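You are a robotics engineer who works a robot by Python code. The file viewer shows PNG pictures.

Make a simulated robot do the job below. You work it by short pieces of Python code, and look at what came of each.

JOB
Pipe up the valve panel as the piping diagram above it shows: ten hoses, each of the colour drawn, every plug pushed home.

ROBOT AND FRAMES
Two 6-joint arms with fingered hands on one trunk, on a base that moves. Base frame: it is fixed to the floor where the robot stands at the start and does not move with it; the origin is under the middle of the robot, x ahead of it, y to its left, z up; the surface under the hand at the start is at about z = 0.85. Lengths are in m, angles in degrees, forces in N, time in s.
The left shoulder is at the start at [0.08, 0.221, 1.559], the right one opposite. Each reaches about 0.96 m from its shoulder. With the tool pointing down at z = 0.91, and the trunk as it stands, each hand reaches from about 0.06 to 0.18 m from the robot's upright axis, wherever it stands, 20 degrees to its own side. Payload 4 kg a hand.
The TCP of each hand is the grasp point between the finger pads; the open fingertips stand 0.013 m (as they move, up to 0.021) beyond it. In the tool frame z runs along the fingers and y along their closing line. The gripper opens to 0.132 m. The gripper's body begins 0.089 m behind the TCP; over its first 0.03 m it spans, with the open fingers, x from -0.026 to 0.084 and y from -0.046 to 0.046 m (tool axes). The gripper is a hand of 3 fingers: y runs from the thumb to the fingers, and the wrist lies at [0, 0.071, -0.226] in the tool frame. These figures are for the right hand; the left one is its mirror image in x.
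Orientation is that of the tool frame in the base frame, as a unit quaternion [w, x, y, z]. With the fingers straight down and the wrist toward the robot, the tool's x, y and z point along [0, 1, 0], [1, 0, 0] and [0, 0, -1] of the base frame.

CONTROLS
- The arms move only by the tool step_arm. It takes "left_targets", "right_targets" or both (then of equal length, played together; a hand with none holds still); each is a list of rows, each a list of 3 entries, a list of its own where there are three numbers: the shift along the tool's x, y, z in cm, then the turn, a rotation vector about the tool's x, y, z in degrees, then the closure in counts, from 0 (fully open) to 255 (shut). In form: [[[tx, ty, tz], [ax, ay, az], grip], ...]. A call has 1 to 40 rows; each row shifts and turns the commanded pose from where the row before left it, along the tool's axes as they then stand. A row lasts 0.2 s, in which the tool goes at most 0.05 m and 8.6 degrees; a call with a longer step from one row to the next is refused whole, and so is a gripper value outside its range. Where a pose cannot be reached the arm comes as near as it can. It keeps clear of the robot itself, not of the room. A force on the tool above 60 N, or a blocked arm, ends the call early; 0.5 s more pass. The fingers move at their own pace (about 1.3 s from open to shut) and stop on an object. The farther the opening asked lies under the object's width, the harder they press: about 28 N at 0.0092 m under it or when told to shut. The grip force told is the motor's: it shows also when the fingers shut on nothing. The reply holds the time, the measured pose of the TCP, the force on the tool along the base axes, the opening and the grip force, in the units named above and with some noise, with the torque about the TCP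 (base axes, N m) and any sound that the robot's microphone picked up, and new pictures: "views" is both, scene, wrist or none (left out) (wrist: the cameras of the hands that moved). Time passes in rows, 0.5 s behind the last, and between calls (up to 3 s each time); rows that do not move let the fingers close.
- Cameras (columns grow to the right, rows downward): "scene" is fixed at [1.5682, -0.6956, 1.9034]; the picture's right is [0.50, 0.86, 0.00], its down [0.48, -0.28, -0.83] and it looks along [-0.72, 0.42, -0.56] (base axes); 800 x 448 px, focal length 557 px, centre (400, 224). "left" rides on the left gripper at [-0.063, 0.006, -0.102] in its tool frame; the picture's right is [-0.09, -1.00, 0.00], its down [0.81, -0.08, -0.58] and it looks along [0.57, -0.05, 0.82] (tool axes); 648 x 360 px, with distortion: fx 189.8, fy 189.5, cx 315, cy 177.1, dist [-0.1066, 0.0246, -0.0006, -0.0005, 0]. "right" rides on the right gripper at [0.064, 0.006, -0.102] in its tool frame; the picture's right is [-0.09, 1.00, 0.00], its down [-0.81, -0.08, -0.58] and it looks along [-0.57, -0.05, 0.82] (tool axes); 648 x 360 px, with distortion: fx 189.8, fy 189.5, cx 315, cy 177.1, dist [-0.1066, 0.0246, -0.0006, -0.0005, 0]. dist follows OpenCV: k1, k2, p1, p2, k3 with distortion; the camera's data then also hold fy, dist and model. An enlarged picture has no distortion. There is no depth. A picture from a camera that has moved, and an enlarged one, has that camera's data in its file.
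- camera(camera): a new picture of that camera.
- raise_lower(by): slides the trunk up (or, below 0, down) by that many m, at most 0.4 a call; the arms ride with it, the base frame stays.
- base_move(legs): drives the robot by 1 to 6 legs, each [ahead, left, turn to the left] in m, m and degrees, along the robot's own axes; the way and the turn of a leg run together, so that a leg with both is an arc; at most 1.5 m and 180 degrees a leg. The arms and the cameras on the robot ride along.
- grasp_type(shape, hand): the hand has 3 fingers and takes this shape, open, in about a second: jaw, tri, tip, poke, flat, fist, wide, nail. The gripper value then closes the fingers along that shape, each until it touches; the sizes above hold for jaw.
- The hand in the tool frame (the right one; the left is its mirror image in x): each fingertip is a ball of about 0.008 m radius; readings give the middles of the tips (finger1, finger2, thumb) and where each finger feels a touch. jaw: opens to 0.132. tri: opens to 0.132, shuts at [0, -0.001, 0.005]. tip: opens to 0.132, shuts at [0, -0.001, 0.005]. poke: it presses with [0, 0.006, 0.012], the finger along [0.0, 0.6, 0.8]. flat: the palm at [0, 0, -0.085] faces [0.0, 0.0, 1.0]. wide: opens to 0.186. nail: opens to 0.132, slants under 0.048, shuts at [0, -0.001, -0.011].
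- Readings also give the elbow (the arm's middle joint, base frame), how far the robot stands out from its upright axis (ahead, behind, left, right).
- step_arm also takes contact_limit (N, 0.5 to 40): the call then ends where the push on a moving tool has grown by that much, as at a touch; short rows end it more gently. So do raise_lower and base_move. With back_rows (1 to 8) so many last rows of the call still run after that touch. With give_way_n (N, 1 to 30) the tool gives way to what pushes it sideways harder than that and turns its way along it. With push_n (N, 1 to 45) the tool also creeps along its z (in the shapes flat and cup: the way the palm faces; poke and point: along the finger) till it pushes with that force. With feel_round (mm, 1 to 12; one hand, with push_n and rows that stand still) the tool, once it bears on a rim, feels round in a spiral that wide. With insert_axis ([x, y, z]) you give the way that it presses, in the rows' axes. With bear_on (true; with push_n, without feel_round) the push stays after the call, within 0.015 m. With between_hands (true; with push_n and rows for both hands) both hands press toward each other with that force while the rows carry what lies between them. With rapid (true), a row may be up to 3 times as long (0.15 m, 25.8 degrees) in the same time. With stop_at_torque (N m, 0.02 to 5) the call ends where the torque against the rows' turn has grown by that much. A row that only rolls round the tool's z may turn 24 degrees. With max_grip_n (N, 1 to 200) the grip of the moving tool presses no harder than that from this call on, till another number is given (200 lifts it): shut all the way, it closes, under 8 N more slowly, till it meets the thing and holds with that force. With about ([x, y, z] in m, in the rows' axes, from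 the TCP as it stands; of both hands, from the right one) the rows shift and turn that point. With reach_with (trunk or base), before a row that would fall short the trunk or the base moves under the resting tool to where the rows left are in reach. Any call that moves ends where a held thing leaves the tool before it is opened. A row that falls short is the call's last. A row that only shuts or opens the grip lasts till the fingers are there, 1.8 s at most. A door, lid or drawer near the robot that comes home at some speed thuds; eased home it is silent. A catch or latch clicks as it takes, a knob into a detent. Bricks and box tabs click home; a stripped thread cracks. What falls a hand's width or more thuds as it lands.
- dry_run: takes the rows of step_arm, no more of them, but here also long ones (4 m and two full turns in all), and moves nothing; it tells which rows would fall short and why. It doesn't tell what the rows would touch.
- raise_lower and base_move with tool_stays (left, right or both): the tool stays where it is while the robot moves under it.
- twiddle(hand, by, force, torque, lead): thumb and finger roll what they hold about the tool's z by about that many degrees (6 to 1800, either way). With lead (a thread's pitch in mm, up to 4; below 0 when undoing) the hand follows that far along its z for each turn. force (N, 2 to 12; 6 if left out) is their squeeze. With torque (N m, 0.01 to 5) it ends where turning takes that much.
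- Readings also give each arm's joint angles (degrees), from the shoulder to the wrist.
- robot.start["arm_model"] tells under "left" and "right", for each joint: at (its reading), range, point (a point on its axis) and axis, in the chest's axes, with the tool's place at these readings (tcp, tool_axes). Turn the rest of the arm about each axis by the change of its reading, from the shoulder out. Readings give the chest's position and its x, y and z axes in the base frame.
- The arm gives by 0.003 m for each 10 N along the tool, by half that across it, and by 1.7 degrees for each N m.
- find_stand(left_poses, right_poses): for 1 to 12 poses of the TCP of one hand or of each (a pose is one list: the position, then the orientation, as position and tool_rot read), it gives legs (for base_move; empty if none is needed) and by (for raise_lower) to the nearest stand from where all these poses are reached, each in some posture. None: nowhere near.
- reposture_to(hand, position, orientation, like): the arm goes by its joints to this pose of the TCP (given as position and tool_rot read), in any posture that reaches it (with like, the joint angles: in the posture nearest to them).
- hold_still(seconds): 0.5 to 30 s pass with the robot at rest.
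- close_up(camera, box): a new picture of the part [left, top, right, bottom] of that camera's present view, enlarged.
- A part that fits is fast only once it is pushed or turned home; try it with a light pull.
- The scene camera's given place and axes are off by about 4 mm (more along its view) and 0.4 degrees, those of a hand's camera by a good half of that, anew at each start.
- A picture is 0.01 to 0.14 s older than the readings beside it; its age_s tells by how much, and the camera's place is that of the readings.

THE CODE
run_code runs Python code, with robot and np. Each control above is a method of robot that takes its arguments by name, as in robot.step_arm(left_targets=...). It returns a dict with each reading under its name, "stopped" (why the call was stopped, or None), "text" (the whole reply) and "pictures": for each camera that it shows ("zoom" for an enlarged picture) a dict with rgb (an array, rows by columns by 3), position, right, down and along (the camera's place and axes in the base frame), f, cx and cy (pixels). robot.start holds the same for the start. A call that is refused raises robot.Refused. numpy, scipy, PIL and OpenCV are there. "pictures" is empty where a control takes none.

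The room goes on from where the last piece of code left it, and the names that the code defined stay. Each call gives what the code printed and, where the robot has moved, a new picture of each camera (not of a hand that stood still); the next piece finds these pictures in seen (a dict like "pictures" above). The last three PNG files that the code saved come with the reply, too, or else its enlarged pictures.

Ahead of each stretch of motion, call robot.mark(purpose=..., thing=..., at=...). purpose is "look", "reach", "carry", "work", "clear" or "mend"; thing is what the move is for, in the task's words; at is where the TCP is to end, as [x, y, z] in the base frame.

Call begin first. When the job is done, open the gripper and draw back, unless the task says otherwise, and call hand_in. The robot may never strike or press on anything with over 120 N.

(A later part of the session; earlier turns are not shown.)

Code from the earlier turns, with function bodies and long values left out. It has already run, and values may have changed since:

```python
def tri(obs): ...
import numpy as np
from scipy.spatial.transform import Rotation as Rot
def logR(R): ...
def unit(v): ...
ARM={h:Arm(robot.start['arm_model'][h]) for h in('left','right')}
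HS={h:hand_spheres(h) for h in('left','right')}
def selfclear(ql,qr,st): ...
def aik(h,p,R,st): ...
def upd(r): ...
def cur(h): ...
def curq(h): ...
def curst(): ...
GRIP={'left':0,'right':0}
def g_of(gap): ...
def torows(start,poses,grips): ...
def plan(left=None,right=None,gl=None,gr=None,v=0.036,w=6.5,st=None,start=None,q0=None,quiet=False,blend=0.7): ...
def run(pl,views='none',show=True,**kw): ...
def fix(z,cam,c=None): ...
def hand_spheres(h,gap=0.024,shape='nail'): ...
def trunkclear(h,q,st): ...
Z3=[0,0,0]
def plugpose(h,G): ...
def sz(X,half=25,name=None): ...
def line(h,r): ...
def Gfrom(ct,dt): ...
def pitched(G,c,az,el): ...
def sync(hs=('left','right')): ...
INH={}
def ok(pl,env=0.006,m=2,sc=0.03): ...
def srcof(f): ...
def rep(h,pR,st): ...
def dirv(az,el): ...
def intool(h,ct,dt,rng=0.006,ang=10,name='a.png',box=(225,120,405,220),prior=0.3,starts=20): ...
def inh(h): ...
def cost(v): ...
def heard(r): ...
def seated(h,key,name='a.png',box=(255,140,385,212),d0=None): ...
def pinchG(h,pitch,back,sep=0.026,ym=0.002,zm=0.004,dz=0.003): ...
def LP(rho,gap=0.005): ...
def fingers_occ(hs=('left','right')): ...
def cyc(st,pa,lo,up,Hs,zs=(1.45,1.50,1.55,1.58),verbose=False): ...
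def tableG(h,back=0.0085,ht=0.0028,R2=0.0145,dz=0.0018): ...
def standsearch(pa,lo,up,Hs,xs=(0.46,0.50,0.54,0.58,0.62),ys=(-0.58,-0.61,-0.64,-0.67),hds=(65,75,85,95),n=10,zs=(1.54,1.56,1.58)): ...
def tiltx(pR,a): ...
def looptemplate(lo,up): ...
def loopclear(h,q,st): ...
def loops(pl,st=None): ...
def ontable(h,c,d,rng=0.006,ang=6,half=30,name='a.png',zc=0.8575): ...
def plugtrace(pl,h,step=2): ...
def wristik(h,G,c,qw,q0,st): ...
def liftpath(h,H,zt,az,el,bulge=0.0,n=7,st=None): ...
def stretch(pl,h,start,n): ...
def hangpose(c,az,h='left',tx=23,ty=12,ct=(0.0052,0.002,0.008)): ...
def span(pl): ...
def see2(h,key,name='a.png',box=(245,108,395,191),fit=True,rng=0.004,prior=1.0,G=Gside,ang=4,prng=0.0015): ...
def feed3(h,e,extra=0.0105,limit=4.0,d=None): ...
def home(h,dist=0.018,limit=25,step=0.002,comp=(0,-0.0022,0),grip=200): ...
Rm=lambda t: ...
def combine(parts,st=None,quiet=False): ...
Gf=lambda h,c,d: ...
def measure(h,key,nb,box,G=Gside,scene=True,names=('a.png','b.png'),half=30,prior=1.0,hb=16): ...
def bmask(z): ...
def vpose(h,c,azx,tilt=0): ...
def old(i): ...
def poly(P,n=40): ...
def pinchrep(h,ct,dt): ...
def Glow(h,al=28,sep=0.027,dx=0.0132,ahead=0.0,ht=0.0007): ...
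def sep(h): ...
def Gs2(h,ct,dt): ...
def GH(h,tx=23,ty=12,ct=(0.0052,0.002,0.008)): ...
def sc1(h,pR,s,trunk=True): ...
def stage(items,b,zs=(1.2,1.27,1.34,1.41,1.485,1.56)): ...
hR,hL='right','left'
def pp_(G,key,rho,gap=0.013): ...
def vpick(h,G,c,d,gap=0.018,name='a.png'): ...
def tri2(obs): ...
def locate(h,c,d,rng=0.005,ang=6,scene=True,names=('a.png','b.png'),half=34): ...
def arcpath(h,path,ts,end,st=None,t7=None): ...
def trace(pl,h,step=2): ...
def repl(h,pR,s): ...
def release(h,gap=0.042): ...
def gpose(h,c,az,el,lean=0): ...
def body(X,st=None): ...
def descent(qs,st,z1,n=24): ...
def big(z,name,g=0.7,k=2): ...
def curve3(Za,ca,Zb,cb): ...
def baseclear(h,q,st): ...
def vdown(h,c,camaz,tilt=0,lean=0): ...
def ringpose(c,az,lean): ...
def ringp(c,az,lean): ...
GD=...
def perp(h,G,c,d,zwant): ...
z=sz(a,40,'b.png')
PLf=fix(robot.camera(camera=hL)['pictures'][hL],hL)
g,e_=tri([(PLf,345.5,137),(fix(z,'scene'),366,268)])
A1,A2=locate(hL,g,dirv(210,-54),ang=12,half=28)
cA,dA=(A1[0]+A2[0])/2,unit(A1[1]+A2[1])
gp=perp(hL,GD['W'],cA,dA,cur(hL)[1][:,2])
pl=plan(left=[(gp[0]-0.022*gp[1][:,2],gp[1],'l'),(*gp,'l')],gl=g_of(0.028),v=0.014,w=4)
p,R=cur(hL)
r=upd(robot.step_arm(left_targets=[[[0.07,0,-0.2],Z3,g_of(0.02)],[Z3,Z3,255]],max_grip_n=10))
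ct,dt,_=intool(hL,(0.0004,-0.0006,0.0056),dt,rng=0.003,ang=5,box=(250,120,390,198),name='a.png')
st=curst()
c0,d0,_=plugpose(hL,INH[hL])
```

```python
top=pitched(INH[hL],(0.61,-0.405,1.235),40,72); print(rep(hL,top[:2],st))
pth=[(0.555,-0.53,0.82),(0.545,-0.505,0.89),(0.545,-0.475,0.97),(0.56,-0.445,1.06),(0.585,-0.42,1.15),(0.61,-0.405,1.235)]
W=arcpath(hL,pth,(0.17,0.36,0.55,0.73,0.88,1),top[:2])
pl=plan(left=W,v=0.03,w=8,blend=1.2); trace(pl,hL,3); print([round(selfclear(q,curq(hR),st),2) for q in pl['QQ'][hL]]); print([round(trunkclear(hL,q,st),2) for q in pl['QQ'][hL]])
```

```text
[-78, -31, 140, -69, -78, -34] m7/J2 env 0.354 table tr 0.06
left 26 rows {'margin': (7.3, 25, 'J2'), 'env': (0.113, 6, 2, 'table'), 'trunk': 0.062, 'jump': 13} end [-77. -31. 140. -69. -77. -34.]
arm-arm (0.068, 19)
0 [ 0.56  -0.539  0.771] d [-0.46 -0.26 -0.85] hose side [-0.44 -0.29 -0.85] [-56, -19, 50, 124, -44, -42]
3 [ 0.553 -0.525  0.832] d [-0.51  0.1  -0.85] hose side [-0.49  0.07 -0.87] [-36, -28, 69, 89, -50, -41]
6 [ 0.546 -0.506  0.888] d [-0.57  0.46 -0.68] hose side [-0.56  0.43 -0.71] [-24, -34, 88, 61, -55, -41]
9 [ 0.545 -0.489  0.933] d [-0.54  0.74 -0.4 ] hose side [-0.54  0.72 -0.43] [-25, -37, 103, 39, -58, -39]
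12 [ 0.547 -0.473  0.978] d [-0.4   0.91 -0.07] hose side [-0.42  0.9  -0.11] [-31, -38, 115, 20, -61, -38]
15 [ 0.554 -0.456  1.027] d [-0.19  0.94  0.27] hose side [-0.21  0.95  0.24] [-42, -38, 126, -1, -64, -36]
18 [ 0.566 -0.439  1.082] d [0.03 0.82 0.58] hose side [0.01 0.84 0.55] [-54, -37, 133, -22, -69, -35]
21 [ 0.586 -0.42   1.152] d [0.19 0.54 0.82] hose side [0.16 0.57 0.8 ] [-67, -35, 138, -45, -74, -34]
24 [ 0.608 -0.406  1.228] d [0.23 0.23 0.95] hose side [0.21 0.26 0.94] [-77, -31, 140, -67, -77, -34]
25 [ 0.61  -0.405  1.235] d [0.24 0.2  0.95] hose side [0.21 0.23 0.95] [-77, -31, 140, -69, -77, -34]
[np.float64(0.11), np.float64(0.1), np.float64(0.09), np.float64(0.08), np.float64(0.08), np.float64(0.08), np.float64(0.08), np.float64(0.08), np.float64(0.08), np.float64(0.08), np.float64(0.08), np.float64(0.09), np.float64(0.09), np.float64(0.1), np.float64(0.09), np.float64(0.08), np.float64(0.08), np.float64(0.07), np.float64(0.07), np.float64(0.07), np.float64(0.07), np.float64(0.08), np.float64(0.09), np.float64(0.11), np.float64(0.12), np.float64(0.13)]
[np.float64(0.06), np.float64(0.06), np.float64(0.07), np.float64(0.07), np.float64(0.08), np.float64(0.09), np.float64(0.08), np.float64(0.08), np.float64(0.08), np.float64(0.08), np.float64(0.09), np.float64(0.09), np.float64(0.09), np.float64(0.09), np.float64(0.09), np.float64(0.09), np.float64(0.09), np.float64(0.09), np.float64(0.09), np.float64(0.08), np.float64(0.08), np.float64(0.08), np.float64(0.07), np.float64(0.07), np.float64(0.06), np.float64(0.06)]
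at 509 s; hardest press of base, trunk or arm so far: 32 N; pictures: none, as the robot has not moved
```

```python
import time
P=robot.camera(camera='scene')['pictures']['scene']; big(P,'a.png',1.6)
z=sz((0.63,-0.48,0.78),110,'b.png')
Pr=robot.camera(camera=hR)['pictures'][hR]; big(Pr,'c.png',1.4)
trace(pl,hL,2); print(cur(hR), curq(hR))
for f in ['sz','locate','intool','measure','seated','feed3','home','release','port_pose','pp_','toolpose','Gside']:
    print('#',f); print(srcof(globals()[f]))
```

```text
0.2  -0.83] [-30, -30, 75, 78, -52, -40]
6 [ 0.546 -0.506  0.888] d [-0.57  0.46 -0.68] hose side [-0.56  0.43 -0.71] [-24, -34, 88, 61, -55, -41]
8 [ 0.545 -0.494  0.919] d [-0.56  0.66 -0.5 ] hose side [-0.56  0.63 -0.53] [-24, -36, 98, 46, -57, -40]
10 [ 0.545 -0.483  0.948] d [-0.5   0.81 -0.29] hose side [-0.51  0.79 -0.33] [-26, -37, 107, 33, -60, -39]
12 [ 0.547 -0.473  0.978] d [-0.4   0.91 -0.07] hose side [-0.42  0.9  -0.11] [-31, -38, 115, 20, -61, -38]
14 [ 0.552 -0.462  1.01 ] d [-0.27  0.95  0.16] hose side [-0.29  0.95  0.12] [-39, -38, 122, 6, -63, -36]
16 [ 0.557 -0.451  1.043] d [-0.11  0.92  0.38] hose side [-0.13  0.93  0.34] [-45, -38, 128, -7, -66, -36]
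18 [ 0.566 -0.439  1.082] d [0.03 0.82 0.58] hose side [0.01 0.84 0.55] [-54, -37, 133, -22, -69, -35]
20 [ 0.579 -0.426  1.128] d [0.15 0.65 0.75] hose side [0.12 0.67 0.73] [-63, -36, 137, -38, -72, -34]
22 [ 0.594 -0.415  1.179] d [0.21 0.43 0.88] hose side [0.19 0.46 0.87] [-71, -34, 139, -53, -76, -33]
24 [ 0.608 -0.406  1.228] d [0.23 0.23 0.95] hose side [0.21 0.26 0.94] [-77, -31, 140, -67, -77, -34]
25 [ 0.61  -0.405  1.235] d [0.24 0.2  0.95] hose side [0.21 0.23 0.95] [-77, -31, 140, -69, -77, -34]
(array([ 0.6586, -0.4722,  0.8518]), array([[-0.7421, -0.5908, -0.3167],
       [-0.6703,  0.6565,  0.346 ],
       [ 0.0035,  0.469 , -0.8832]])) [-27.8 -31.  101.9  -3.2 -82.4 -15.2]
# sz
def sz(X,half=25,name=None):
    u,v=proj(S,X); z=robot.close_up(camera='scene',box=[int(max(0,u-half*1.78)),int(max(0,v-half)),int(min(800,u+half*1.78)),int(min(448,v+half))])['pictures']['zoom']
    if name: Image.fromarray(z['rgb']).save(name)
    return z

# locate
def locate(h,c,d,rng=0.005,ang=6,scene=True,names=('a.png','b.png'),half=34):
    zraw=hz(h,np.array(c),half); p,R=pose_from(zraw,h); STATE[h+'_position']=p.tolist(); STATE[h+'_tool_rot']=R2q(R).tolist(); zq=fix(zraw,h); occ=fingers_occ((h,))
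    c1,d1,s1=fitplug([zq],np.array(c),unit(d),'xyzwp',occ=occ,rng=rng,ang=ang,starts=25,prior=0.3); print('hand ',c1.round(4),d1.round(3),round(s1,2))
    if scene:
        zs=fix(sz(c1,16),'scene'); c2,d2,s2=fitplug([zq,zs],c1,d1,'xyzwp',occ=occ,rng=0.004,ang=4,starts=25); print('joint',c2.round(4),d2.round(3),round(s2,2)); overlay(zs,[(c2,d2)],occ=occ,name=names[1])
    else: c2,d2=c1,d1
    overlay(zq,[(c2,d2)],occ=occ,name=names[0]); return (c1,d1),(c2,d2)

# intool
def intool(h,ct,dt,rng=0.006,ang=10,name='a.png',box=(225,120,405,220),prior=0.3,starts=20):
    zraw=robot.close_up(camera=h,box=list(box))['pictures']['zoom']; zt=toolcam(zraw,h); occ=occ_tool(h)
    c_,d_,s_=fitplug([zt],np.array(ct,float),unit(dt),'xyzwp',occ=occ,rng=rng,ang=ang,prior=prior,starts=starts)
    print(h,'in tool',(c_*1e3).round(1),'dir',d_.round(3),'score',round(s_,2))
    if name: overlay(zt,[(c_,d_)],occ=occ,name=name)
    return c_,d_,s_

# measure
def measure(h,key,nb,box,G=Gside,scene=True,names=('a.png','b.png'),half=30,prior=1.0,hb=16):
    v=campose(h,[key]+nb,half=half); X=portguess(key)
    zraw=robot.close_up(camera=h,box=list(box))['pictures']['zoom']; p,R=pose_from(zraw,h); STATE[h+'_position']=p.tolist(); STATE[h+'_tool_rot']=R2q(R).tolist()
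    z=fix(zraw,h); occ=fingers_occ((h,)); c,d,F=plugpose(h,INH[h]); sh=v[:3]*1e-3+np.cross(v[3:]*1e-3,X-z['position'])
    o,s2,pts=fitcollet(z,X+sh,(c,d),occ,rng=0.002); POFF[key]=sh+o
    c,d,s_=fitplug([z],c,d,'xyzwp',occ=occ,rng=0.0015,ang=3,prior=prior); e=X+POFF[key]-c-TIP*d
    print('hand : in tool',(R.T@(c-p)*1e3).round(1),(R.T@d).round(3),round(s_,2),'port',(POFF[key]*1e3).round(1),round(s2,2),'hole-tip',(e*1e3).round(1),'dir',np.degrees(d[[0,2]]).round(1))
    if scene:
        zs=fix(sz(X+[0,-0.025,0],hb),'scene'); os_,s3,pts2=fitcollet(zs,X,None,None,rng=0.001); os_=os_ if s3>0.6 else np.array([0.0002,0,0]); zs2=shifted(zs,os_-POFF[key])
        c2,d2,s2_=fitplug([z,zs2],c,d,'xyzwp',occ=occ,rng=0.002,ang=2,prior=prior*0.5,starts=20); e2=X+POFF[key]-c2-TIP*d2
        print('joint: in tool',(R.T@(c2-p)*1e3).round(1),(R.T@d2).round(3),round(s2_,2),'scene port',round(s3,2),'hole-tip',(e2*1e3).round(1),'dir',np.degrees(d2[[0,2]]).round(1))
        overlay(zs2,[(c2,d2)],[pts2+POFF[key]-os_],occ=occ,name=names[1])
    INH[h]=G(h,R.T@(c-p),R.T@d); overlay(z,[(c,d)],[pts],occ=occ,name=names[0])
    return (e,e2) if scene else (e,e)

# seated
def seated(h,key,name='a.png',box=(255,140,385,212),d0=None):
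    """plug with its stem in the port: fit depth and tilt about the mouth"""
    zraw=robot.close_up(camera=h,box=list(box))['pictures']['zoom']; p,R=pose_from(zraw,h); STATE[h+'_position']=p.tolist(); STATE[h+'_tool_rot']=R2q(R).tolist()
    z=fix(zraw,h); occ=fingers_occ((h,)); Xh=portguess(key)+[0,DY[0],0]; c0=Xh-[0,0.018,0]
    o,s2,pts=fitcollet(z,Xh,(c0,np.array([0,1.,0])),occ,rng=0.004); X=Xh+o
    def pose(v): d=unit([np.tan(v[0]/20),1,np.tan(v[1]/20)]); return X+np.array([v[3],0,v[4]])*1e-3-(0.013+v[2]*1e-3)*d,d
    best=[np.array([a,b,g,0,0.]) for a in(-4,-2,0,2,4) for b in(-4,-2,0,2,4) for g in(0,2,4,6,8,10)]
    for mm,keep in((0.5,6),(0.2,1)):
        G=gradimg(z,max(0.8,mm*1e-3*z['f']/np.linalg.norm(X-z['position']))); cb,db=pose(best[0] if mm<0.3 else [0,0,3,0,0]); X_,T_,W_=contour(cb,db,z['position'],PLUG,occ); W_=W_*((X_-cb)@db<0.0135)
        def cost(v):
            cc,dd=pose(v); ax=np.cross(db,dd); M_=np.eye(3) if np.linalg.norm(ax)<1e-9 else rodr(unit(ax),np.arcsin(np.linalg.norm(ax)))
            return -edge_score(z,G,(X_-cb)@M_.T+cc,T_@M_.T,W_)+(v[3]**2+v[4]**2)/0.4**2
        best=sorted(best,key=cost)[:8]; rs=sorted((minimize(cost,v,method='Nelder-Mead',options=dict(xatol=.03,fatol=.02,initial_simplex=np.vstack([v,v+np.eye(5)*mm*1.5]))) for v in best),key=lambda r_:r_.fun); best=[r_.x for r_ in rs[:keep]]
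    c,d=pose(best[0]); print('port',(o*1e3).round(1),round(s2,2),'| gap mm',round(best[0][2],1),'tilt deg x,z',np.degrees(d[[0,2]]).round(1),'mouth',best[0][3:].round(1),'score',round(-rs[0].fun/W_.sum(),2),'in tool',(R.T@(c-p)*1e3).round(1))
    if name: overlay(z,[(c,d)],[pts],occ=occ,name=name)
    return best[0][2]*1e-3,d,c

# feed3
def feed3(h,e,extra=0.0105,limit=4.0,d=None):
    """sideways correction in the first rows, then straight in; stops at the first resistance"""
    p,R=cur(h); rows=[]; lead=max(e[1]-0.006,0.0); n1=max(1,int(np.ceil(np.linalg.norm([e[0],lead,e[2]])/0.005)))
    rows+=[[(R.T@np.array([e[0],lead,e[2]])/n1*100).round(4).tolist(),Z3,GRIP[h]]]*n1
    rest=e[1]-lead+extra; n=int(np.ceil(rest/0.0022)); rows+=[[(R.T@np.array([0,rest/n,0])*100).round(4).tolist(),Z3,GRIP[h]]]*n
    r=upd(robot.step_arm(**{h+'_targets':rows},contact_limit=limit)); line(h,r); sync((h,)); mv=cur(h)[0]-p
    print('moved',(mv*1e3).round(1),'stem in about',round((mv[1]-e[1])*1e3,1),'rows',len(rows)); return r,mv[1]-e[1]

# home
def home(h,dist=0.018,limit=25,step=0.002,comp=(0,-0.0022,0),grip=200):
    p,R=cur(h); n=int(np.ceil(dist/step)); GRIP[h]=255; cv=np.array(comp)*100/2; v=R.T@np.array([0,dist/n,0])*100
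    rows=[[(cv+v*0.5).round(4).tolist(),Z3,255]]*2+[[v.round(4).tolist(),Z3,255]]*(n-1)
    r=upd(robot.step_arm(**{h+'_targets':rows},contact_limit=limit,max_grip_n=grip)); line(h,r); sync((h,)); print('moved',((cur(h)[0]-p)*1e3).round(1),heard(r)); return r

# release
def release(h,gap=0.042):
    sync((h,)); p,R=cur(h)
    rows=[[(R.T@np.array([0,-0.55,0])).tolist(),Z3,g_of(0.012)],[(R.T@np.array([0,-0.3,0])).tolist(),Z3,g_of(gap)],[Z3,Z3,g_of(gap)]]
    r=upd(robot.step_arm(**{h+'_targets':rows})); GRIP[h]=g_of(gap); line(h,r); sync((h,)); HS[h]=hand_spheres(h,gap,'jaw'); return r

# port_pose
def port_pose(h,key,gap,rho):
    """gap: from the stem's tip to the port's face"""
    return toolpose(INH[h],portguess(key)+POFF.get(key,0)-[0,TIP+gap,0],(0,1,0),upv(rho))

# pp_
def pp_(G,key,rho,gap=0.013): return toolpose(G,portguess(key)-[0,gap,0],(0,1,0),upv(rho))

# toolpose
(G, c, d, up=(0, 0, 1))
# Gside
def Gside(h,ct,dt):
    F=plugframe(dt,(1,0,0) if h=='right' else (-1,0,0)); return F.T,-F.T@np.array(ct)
at 513 s; hardest press of base, trunk or arm so far: 32 N; pictures: a.png, b.png, c.png
```

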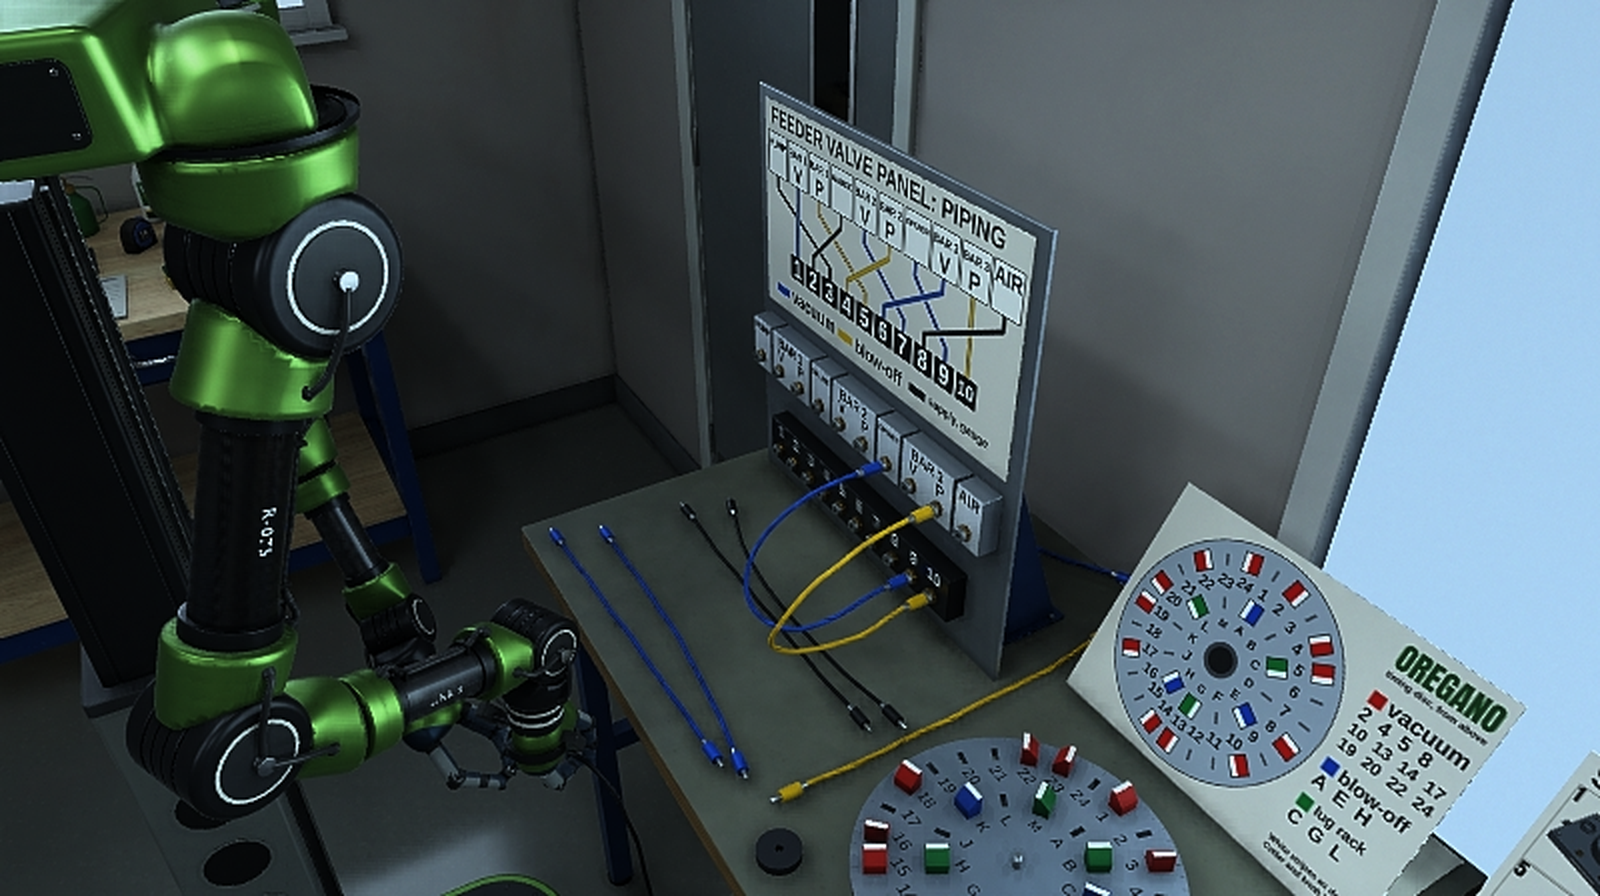

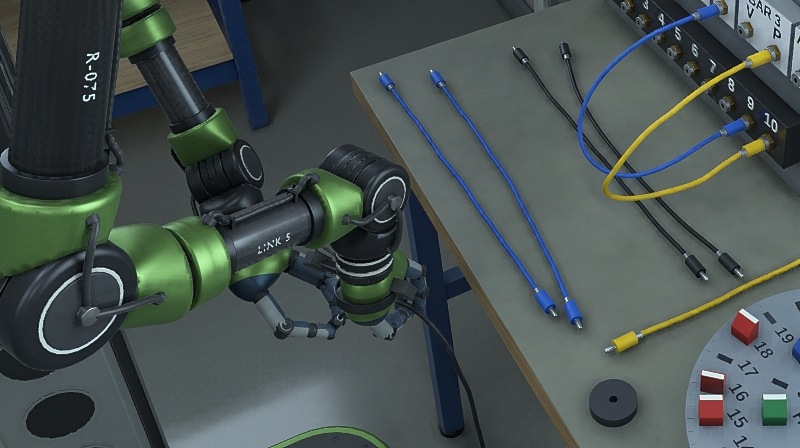

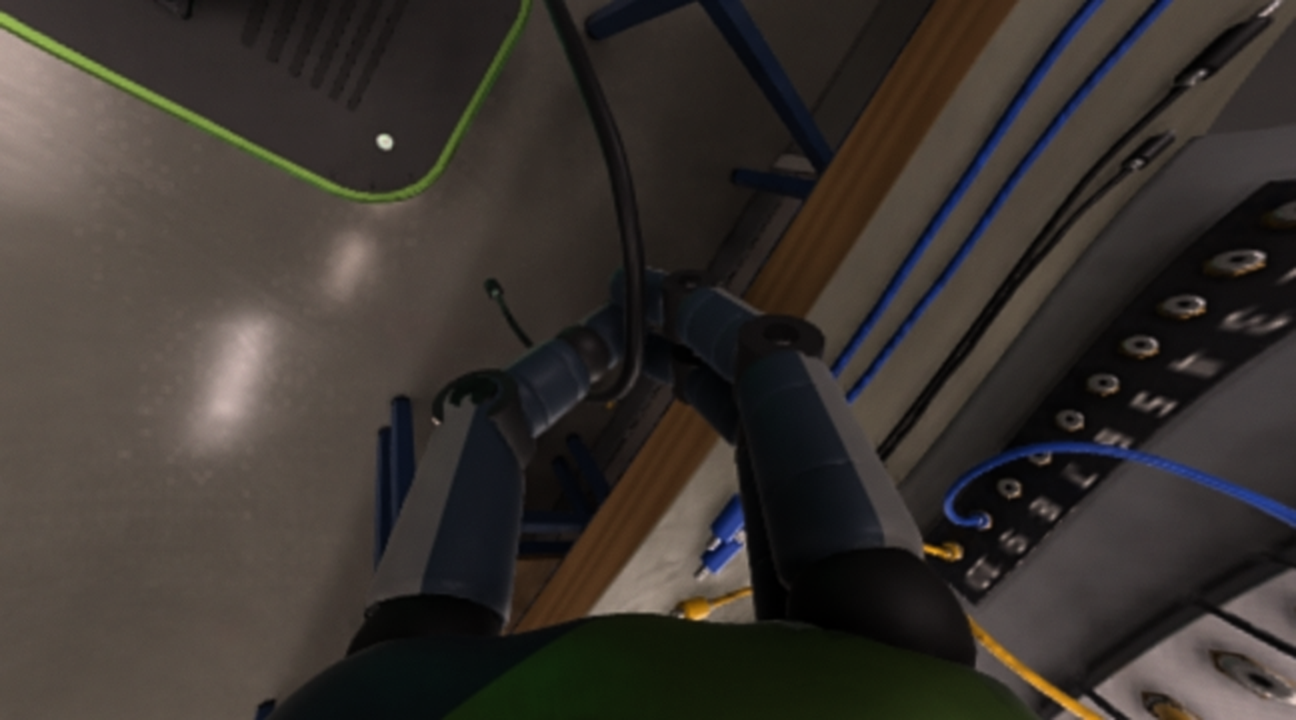

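```python
plL=pl; st=curst(); print(st)
cB=np.array([0.59,-0.425,0.75]); qLt=plL['q'][hL]
for az in (70,90,110,130,150,170):
    gp=hangpose(cB,az,hR); pre=(gp[0]+0.036*gp[1][:,0]-0.022*gp[1][:,2],gp[1])
    s=aik(hR,*pre,st); print(az,rep(hR,gp,st),'|',rep(hR,pre,st), round(selfclear(qLt,s[0],st),3) if s else None)
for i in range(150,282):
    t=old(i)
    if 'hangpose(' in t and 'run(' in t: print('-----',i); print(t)
```

```text
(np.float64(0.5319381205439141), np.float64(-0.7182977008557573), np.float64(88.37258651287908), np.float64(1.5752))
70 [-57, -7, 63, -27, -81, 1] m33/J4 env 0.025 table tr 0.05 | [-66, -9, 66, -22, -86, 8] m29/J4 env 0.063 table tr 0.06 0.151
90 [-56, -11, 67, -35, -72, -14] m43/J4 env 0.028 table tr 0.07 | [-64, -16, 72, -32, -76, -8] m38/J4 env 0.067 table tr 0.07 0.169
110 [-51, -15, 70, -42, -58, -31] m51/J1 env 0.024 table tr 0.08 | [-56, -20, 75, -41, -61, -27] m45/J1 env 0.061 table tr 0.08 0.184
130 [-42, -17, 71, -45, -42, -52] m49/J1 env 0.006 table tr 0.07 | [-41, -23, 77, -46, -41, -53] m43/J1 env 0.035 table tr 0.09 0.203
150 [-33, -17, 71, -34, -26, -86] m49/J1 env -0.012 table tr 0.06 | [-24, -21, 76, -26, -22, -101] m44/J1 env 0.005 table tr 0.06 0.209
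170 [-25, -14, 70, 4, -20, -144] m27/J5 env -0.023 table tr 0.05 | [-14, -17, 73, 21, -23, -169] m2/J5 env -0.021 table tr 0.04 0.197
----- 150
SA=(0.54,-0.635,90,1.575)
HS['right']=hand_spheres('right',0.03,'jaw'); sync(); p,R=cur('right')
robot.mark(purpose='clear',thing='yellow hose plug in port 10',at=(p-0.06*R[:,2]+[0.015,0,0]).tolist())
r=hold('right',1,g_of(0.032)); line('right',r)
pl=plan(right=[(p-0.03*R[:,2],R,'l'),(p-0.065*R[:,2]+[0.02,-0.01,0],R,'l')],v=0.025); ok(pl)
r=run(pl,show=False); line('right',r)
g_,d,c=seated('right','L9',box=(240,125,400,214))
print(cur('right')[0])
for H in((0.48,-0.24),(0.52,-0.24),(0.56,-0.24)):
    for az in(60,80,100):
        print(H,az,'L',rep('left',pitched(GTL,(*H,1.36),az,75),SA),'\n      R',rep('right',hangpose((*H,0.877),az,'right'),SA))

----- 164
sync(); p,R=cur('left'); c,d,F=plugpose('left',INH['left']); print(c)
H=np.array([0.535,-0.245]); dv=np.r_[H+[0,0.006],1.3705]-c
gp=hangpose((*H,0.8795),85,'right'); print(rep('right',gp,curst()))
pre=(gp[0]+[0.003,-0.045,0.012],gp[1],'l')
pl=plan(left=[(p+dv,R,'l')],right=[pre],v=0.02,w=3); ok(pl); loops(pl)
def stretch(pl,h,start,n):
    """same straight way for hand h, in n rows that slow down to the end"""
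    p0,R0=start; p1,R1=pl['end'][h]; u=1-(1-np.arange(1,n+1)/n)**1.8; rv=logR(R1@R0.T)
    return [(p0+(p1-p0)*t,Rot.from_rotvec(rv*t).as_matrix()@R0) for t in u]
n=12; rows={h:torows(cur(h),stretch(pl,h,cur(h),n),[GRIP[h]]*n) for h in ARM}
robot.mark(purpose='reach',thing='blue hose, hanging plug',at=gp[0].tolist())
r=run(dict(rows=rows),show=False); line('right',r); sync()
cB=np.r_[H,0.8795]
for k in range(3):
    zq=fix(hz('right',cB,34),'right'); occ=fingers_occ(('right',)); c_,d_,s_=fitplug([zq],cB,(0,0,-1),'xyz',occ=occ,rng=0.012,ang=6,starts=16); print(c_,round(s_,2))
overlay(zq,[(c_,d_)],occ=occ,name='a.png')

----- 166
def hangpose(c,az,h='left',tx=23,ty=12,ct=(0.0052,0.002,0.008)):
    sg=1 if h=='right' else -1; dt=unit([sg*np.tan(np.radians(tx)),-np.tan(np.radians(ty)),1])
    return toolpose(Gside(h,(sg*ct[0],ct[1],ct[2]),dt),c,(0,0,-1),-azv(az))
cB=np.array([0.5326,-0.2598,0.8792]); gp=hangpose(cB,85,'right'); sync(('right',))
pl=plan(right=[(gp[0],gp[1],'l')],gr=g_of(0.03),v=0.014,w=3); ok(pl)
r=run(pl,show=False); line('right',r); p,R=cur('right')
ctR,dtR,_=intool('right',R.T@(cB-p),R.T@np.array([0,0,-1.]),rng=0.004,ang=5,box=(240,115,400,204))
at 513 s; hardest press of base, trunk or arm so far: 32 N; pictures: none, as the robot has not moved
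```

```python
p,R=cur(hR); gp=hangpose(cB,100,hR)
def slerpR(R0,R1,t): return Rot.from_rotvec(logR(R1@R0.T)*t).as_matrix()@R0
HS[hR]=hand_spheres(hR,0.10,'jaw')
W=[(p+[0.004,0,0.004],slerpR(R,gp[1],0.05),'l'),(p+[0.025,-0.005,0.045],slerpR(R,gp[1],0.3),'l'),(np.array([0.715,-0.505,0.89]),slerpR(R,gp[1],0.8),'l')]
plR=plan(right=W,gr=g_of(0.10),v=0.012,w=4.5)
print([r_[2] for r_ in plR['rows'][hR]])
plR['rows'][hR]=[[a,b_,g_of(0.10)] for a,b_,_ in plR['rows'][hR]]
plR['rows'][hR]=[[Z3,Z3,g_of(0.10)]]*2+plR['rows'][hR]; plR['QQ'][hR]=[curq(hR)]*2+plR['QQ'][hR]; plR['poses'][hR]=[cur(hR)]*2+plR['poses'][hR]; plR['n']+=2
pl=combine({hL:(plL,0),hR:(plR,7)}); ok(pl); print(pl['rep'])
```

```text
right 14 rows {'margin': (22.9, 13, 'J1'), 'env': (0.051, 0, 0, 'table'), 'trunk': 0.079, 'jump': 3} end [-37. -43. 111. -32. -71. -37.]
arm-arm (0.113, 0)
[64, 64, 64, 64, 64, 64, 64, 64, 64, 64, 64, 64, 64, 64]
26 rows, arm-arm (0.061, 8)
{'left': {'margin': (7.3, 25, 'J2'), 'env': (0.113, 6, 2, 'table'), 'trunk': 0.062, 'jump': 13}, 'right': {'margin': (22.9, 13, 'J1'), 'env': (0.051, 0, 0, 'table'), 'trunk': 0.079, 'jump': 3}}
at 513 s; hardest press of base, trunk or arm so far: 32 N; pictures: none, as the robot has not moved
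```

```python
robot.mark(purpose='carry',thing='black hose: lift it by one plug so that the other hangs free',at=plL['end'][hL][0].tolist())
r=run(pl,show=False); line(hL,r); line(hR,r); sync()
z=sz((0.6,-0.44,0.98),150,'b.png')
Pr=robot.camera(camera=hR)['pictures'][hR]; big(Pr,'c.png',1.4)
p,R=cur(hL); ct,dt,_=intool(hL,(0.0001,-0.0002,0.0052),(1,0,0),rng=0.003,ang=8,box=(250,120,390,198),name='a.png')
```

```text
left t 518.8 F [-0.2, 0.4, -0.5] M [-0.01, -0.03, -0.04] gap 0.0108 grip 6.7 tips [[-0.0124, 0.0127, 0.0051], [0.0125, 0.0139, 0.0052], [-0.0001, -0.0148, 0.0041]] touch [[-0.0111, 0.0061, 0.0041], [0.0099, 0.009, 0.0044], [-0.0013, -0.0066, 0.0042]]  []
right t 518.8 F [0.3, 1.0, 0.8] M [-0.02, -0.01, 0.03] gap 0.0997 grip 0.0 tips [[0.012, 0.0569, 0.0051], [-0.0122, 0.0567, 0.0057], [-0.0004, -0.0585, 0.0032]] touch None  []
left in tool [-0.4 -0.8  7.3] dir [ 0.989  0.11  -0.099] score 0.75
at 522 s; hardest press of base, trunk or arm so far: 32 N; pictures: scene, right, left, b.png, c.png, a.png
```

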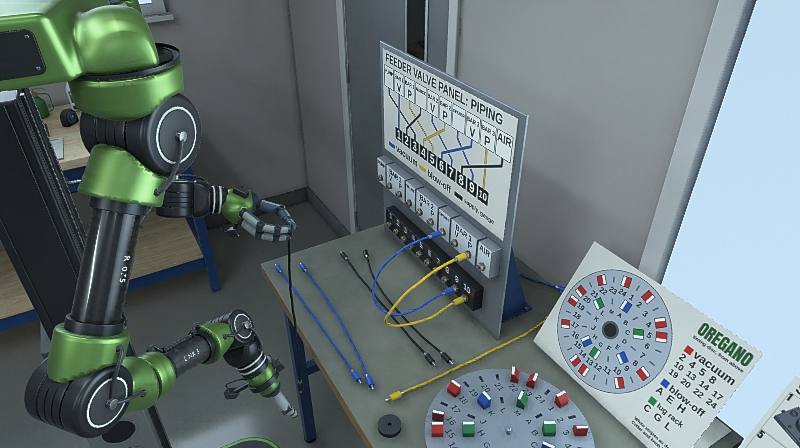

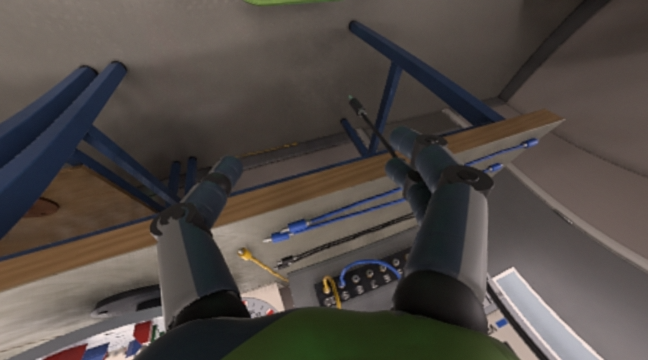

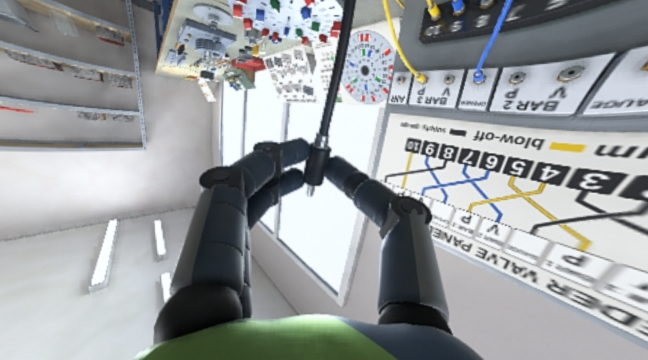

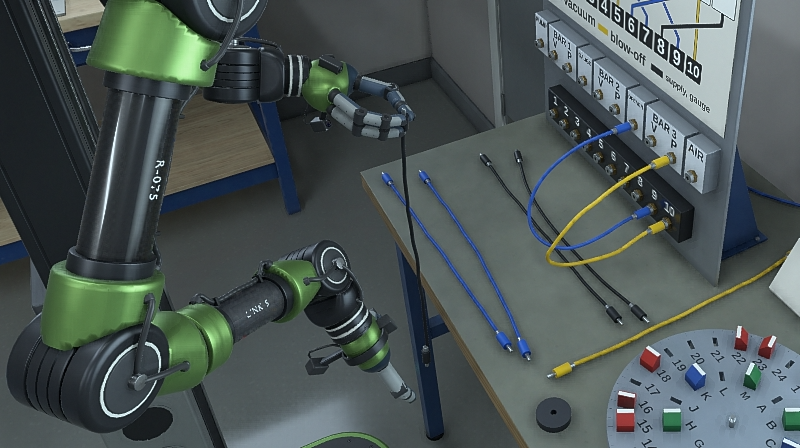

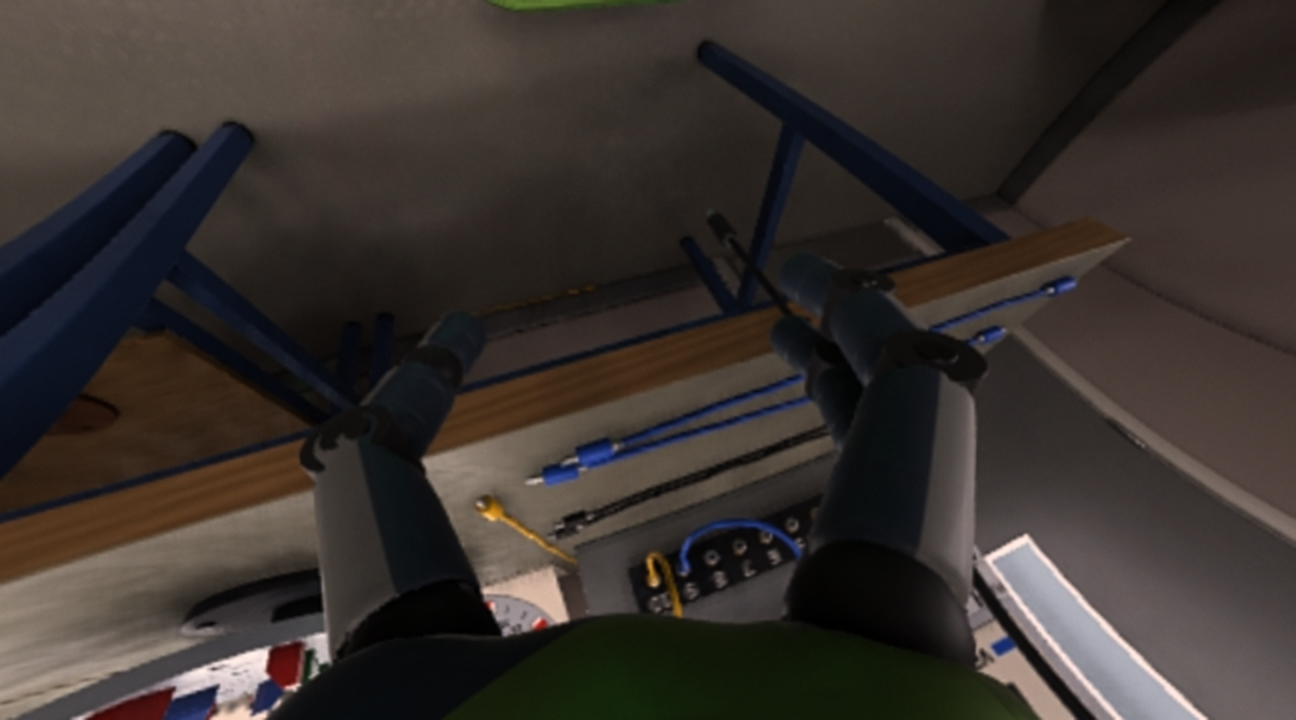

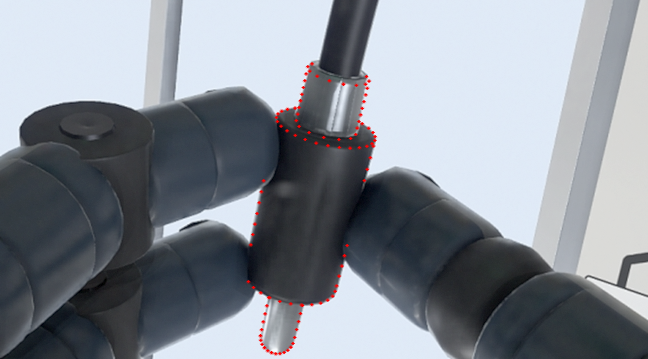

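```python
for k in range(3):
    Pr=fix(robot.camera(camera=hR)['pictures'][hR],hR)
    g,e_=tri([(Pr,360,112),(fix(z,'scene'),427,356)]) if k==0 else (g,0)
    print(g,e_)
    B1,B2=locate(hR,g,(0,0,-1),rng=0.012,ang=10,half=22)
    g=B2[0]
```

```text
[ 0.5949 -0.4159  0.7369] [0.006282354800564072, 0.006282354800564079]
hand  [ 0.5958 -0.414   0.7426] [ 0.005 -0.027 -1.   ] 0.46
joint [ 0.5961 -0.4145  0.7432] [ 0.005 -0.025 -1.   ] 0.26
[ 0.5961 -0.4145  0.7432] 0
hand  [ 0.5928 -0.4021  0.7417] [-0.01   0.012 -1.   ] 0.45
joint [ 0.5943 -0.4041  0.7435] [ 0.009 -0.002 -1.   ] 0.43
[ 0.5943 -0.4041  0.7435] 0
hand  [ 0.5928 -0.4023  0.742 ] [-0.008  0.013 -1.   ] 0.46
joint [ 0.5942 -0.404   0.7434] [ 0.012 -0.006 -1.   ] 0.42
at 528 s; hardest press of base, trunk or arm so far: 32 N; pictures: b.png, a.png
```

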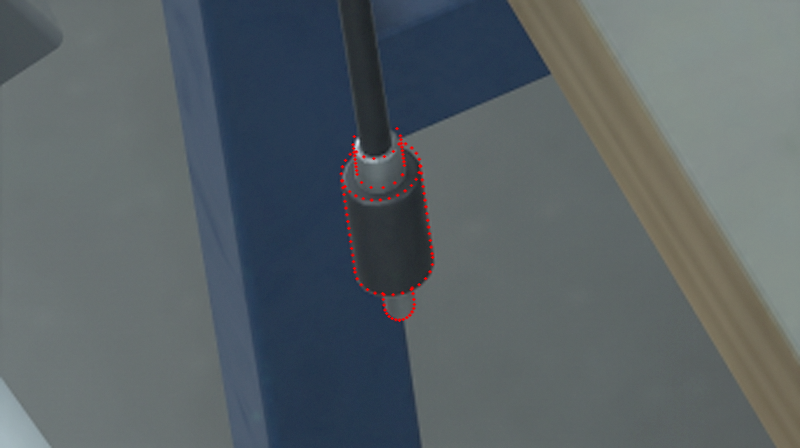

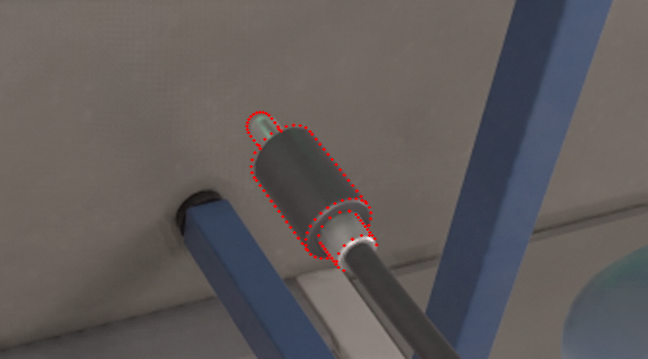

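```python
st=curst(); p,R=cur(hL); dv=np.array([0.008,-0.024,0.0]); print(rep(hL,(p+dv,R),st))
cB=B2[0]+dv; gp=hangpose(cB,98,hR); pre=(gp[0]+0.038*gp[1][:,0]-0.022*gp[1][:,2],gp[1],'l')
HS[hR]=hand_spheres(hR,0.04,'jaw'); print(rep(hR,gp,st))
pl=plan(left=[(p+dv,R,'l')],right=[pre],gr=g_of(0.034),v=0.02,w=3); ok(pl)
n=12; s0={h:cur(h) for h in ARM}; rows={h:torows(cur(h),stretch(pl,h,cur(h),n),[GRIP[hL] if h==hL else g_of(0.034)]*n) for h in ARM}
print(np.round([r_[0] for r_ in rows[hR]],2)[:3])
robot.mark(purpose='reach',thing='black hose, hanging plug',at=gp[0].tolist())
r=run(dict(rows=rows),show=False); line(hR,r); sync(); print(GRIP)
for k in range(2): B1,B2=locate(hR,cB if k==0 else B2[0],(0,0,-1),rng=0.008,ang=6,half=30)
```

```text
[-85, -30, 139, -72, -84, -32] m7/J2 env 0.361 table tr 0.05
[-53, -14, 67, -39, -65, -21] m49/J4 env 0.034 table tr 0.07
left 11 rows {'margin': (7.3, 0, 'J2'), 'env': (0.353, 0, 26, 'table'), 'trunk': 0.046, 'jump': 2} end [-85. -30. 139. -72. -84. -32.]
right 11 rows {'margin': (23.5, 0, 'J1'), 'env': (0.074, 10, 17, 'table'), 'trunk': 0.081, 'jump': 5} end [-61. -19.  72. -36. -69. -14.]
arm-arm (0.154, 1)
[[0.21 0.79 2.32]
 [0.18 0.75 2.15]
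 [0.15 0.7  1.98]]
right t 531.4 F [0.6, 0.3, 0.1] M [0.02, -0.01, 0.01] gap 0.035 grip 0.1 tips [[0.0122, 0.0245, 0.0045], [-0.0123, 0.0247, 0.0058], [-0.0002, -0.0252, 0.0038]] touch None  []
{'left': 255, 'right': 190}
hand  [ 0.6019 -0.4337  0.7442] [-0.006  0.023 -1.   ] 0.61
joint [ 0.6017 -0.4331  0.7438] [-0.003  0.017 -1.   ] 0.48
hand  [ 0.6019 -0.4337  0.7442] [-0.006  0.024 -1.   ] 0.62
joint [ 0.6017 -0.433   0.7437] [-0.004  0.012 -1.   ] 0.47
at 532 s; hardest press of base, trunk or arm so far: 32 N; pictures: scene, right, left, b.png, a.png
```

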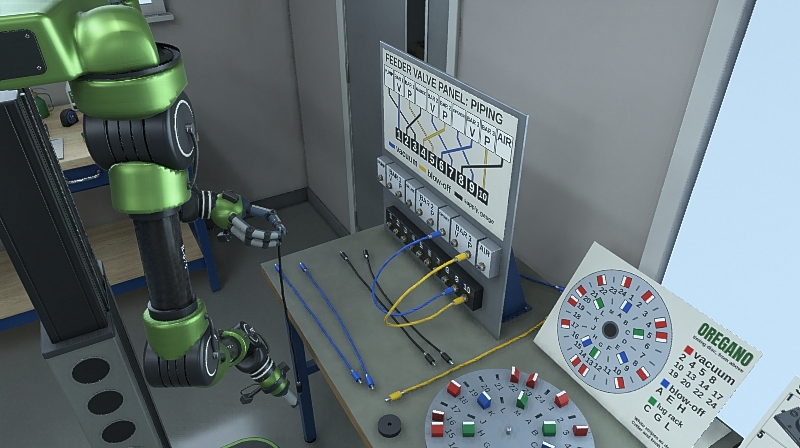

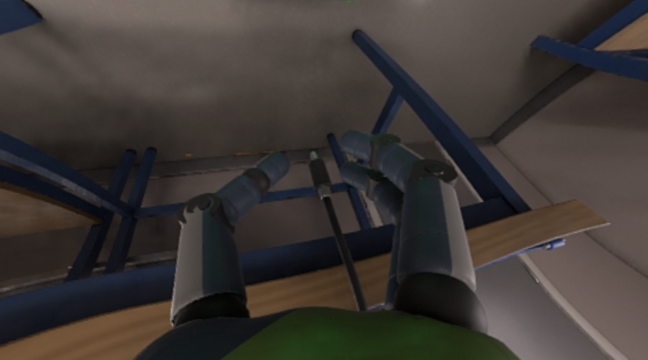

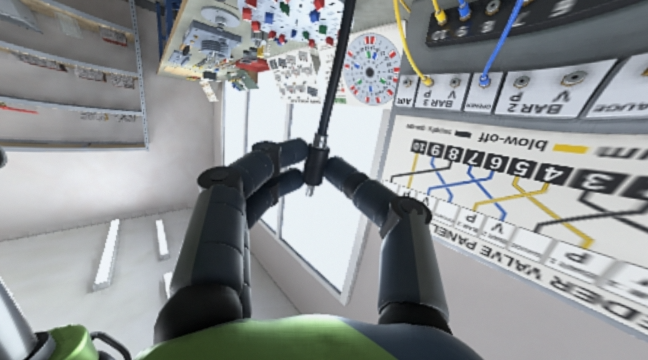

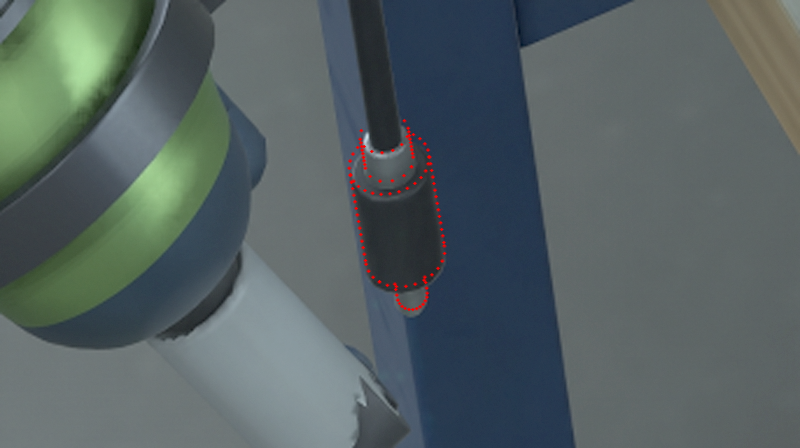

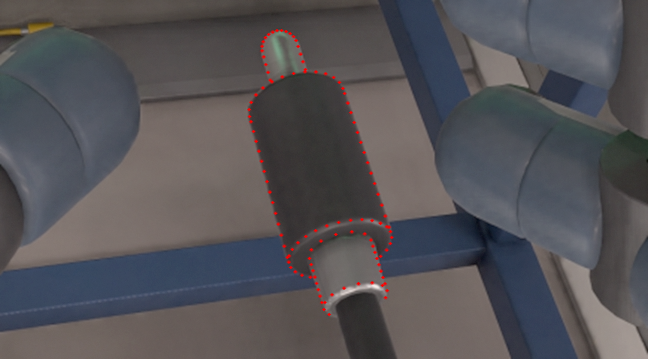

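```python
cB=(B1[0]+B2[0])/2; gp=hangpose(cB,98,hR)
pl=plan(right=[(gp[0],gp[1],'l')],gr=g_of(0.03),v=0.014,w=3); ok(pl)
r=run(pl,show=False); line(hR,r); sync((hR,)); p,R=cur(hR)
ctR,dtR,_=intool(hR,R.T@(cB-p),R.T@np.array([0,0,-1.]),rng=0.004,ang=5,box=(240,115,400,204))
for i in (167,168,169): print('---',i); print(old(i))
```

```text
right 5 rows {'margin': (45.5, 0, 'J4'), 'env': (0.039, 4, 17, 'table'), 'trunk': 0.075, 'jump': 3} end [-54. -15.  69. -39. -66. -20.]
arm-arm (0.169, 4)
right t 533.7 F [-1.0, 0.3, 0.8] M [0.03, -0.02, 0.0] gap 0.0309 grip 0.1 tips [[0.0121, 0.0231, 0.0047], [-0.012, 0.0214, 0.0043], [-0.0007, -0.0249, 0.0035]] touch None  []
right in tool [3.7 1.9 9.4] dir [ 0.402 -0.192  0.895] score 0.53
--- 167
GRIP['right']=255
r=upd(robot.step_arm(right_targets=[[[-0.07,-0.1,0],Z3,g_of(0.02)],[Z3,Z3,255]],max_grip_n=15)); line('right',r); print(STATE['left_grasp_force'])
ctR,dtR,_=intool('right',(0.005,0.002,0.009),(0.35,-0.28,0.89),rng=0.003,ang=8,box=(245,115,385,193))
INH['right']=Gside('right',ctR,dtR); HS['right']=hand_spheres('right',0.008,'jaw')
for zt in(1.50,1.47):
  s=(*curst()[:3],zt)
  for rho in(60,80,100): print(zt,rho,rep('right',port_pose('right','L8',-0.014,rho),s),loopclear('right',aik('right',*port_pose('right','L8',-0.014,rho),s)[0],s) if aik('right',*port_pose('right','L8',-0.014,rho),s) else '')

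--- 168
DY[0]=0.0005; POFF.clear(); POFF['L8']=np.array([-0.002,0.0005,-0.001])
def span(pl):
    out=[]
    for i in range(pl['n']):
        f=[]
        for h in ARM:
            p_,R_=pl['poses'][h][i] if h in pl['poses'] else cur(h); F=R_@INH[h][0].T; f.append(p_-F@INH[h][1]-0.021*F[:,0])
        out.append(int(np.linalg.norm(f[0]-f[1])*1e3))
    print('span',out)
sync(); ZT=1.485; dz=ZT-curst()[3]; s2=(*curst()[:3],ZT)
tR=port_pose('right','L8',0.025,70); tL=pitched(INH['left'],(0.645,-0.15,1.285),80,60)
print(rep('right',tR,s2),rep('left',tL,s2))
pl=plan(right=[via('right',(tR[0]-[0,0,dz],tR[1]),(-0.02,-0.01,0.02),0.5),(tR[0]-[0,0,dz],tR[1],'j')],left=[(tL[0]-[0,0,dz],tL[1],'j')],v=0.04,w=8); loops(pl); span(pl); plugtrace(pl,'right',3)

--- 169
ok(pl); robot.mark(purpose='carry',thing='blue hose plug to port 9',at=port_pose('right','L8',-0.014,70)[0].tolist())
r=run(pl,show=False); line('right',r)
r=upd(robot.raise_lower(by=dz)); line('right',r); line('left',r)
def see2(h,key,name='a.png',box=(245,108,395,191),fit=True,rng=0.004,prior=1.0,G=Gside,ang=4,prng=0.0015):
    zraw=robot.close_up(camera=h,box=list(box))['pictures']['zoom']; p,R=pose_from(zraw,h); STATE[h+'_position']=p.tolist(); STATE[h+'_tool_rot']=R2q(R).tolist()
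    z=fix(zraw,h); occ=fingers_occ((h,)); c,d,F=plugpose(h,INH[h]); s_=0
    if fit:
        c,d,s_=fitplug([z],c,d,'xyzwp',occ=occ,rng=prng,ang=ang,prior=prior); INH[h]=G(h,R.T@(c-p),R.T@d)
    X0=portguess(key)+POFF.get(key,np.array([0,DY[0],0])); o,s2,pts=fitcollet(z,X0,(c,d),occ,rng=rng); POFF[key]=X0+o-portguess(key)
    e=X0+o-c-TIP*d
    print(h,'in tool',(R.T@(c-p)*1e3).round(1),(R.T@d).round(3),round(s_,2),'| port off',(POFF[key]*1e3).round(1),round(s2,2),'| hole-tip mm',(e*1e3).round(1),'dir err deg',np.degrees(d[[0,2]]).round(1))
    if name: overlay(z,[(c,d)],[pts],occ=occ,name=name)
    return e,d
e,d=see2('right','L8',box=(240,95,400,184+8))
at 534 s; hardest press of base, trunk or arm so far: 32 N; pictures: scene, right, a.png
```

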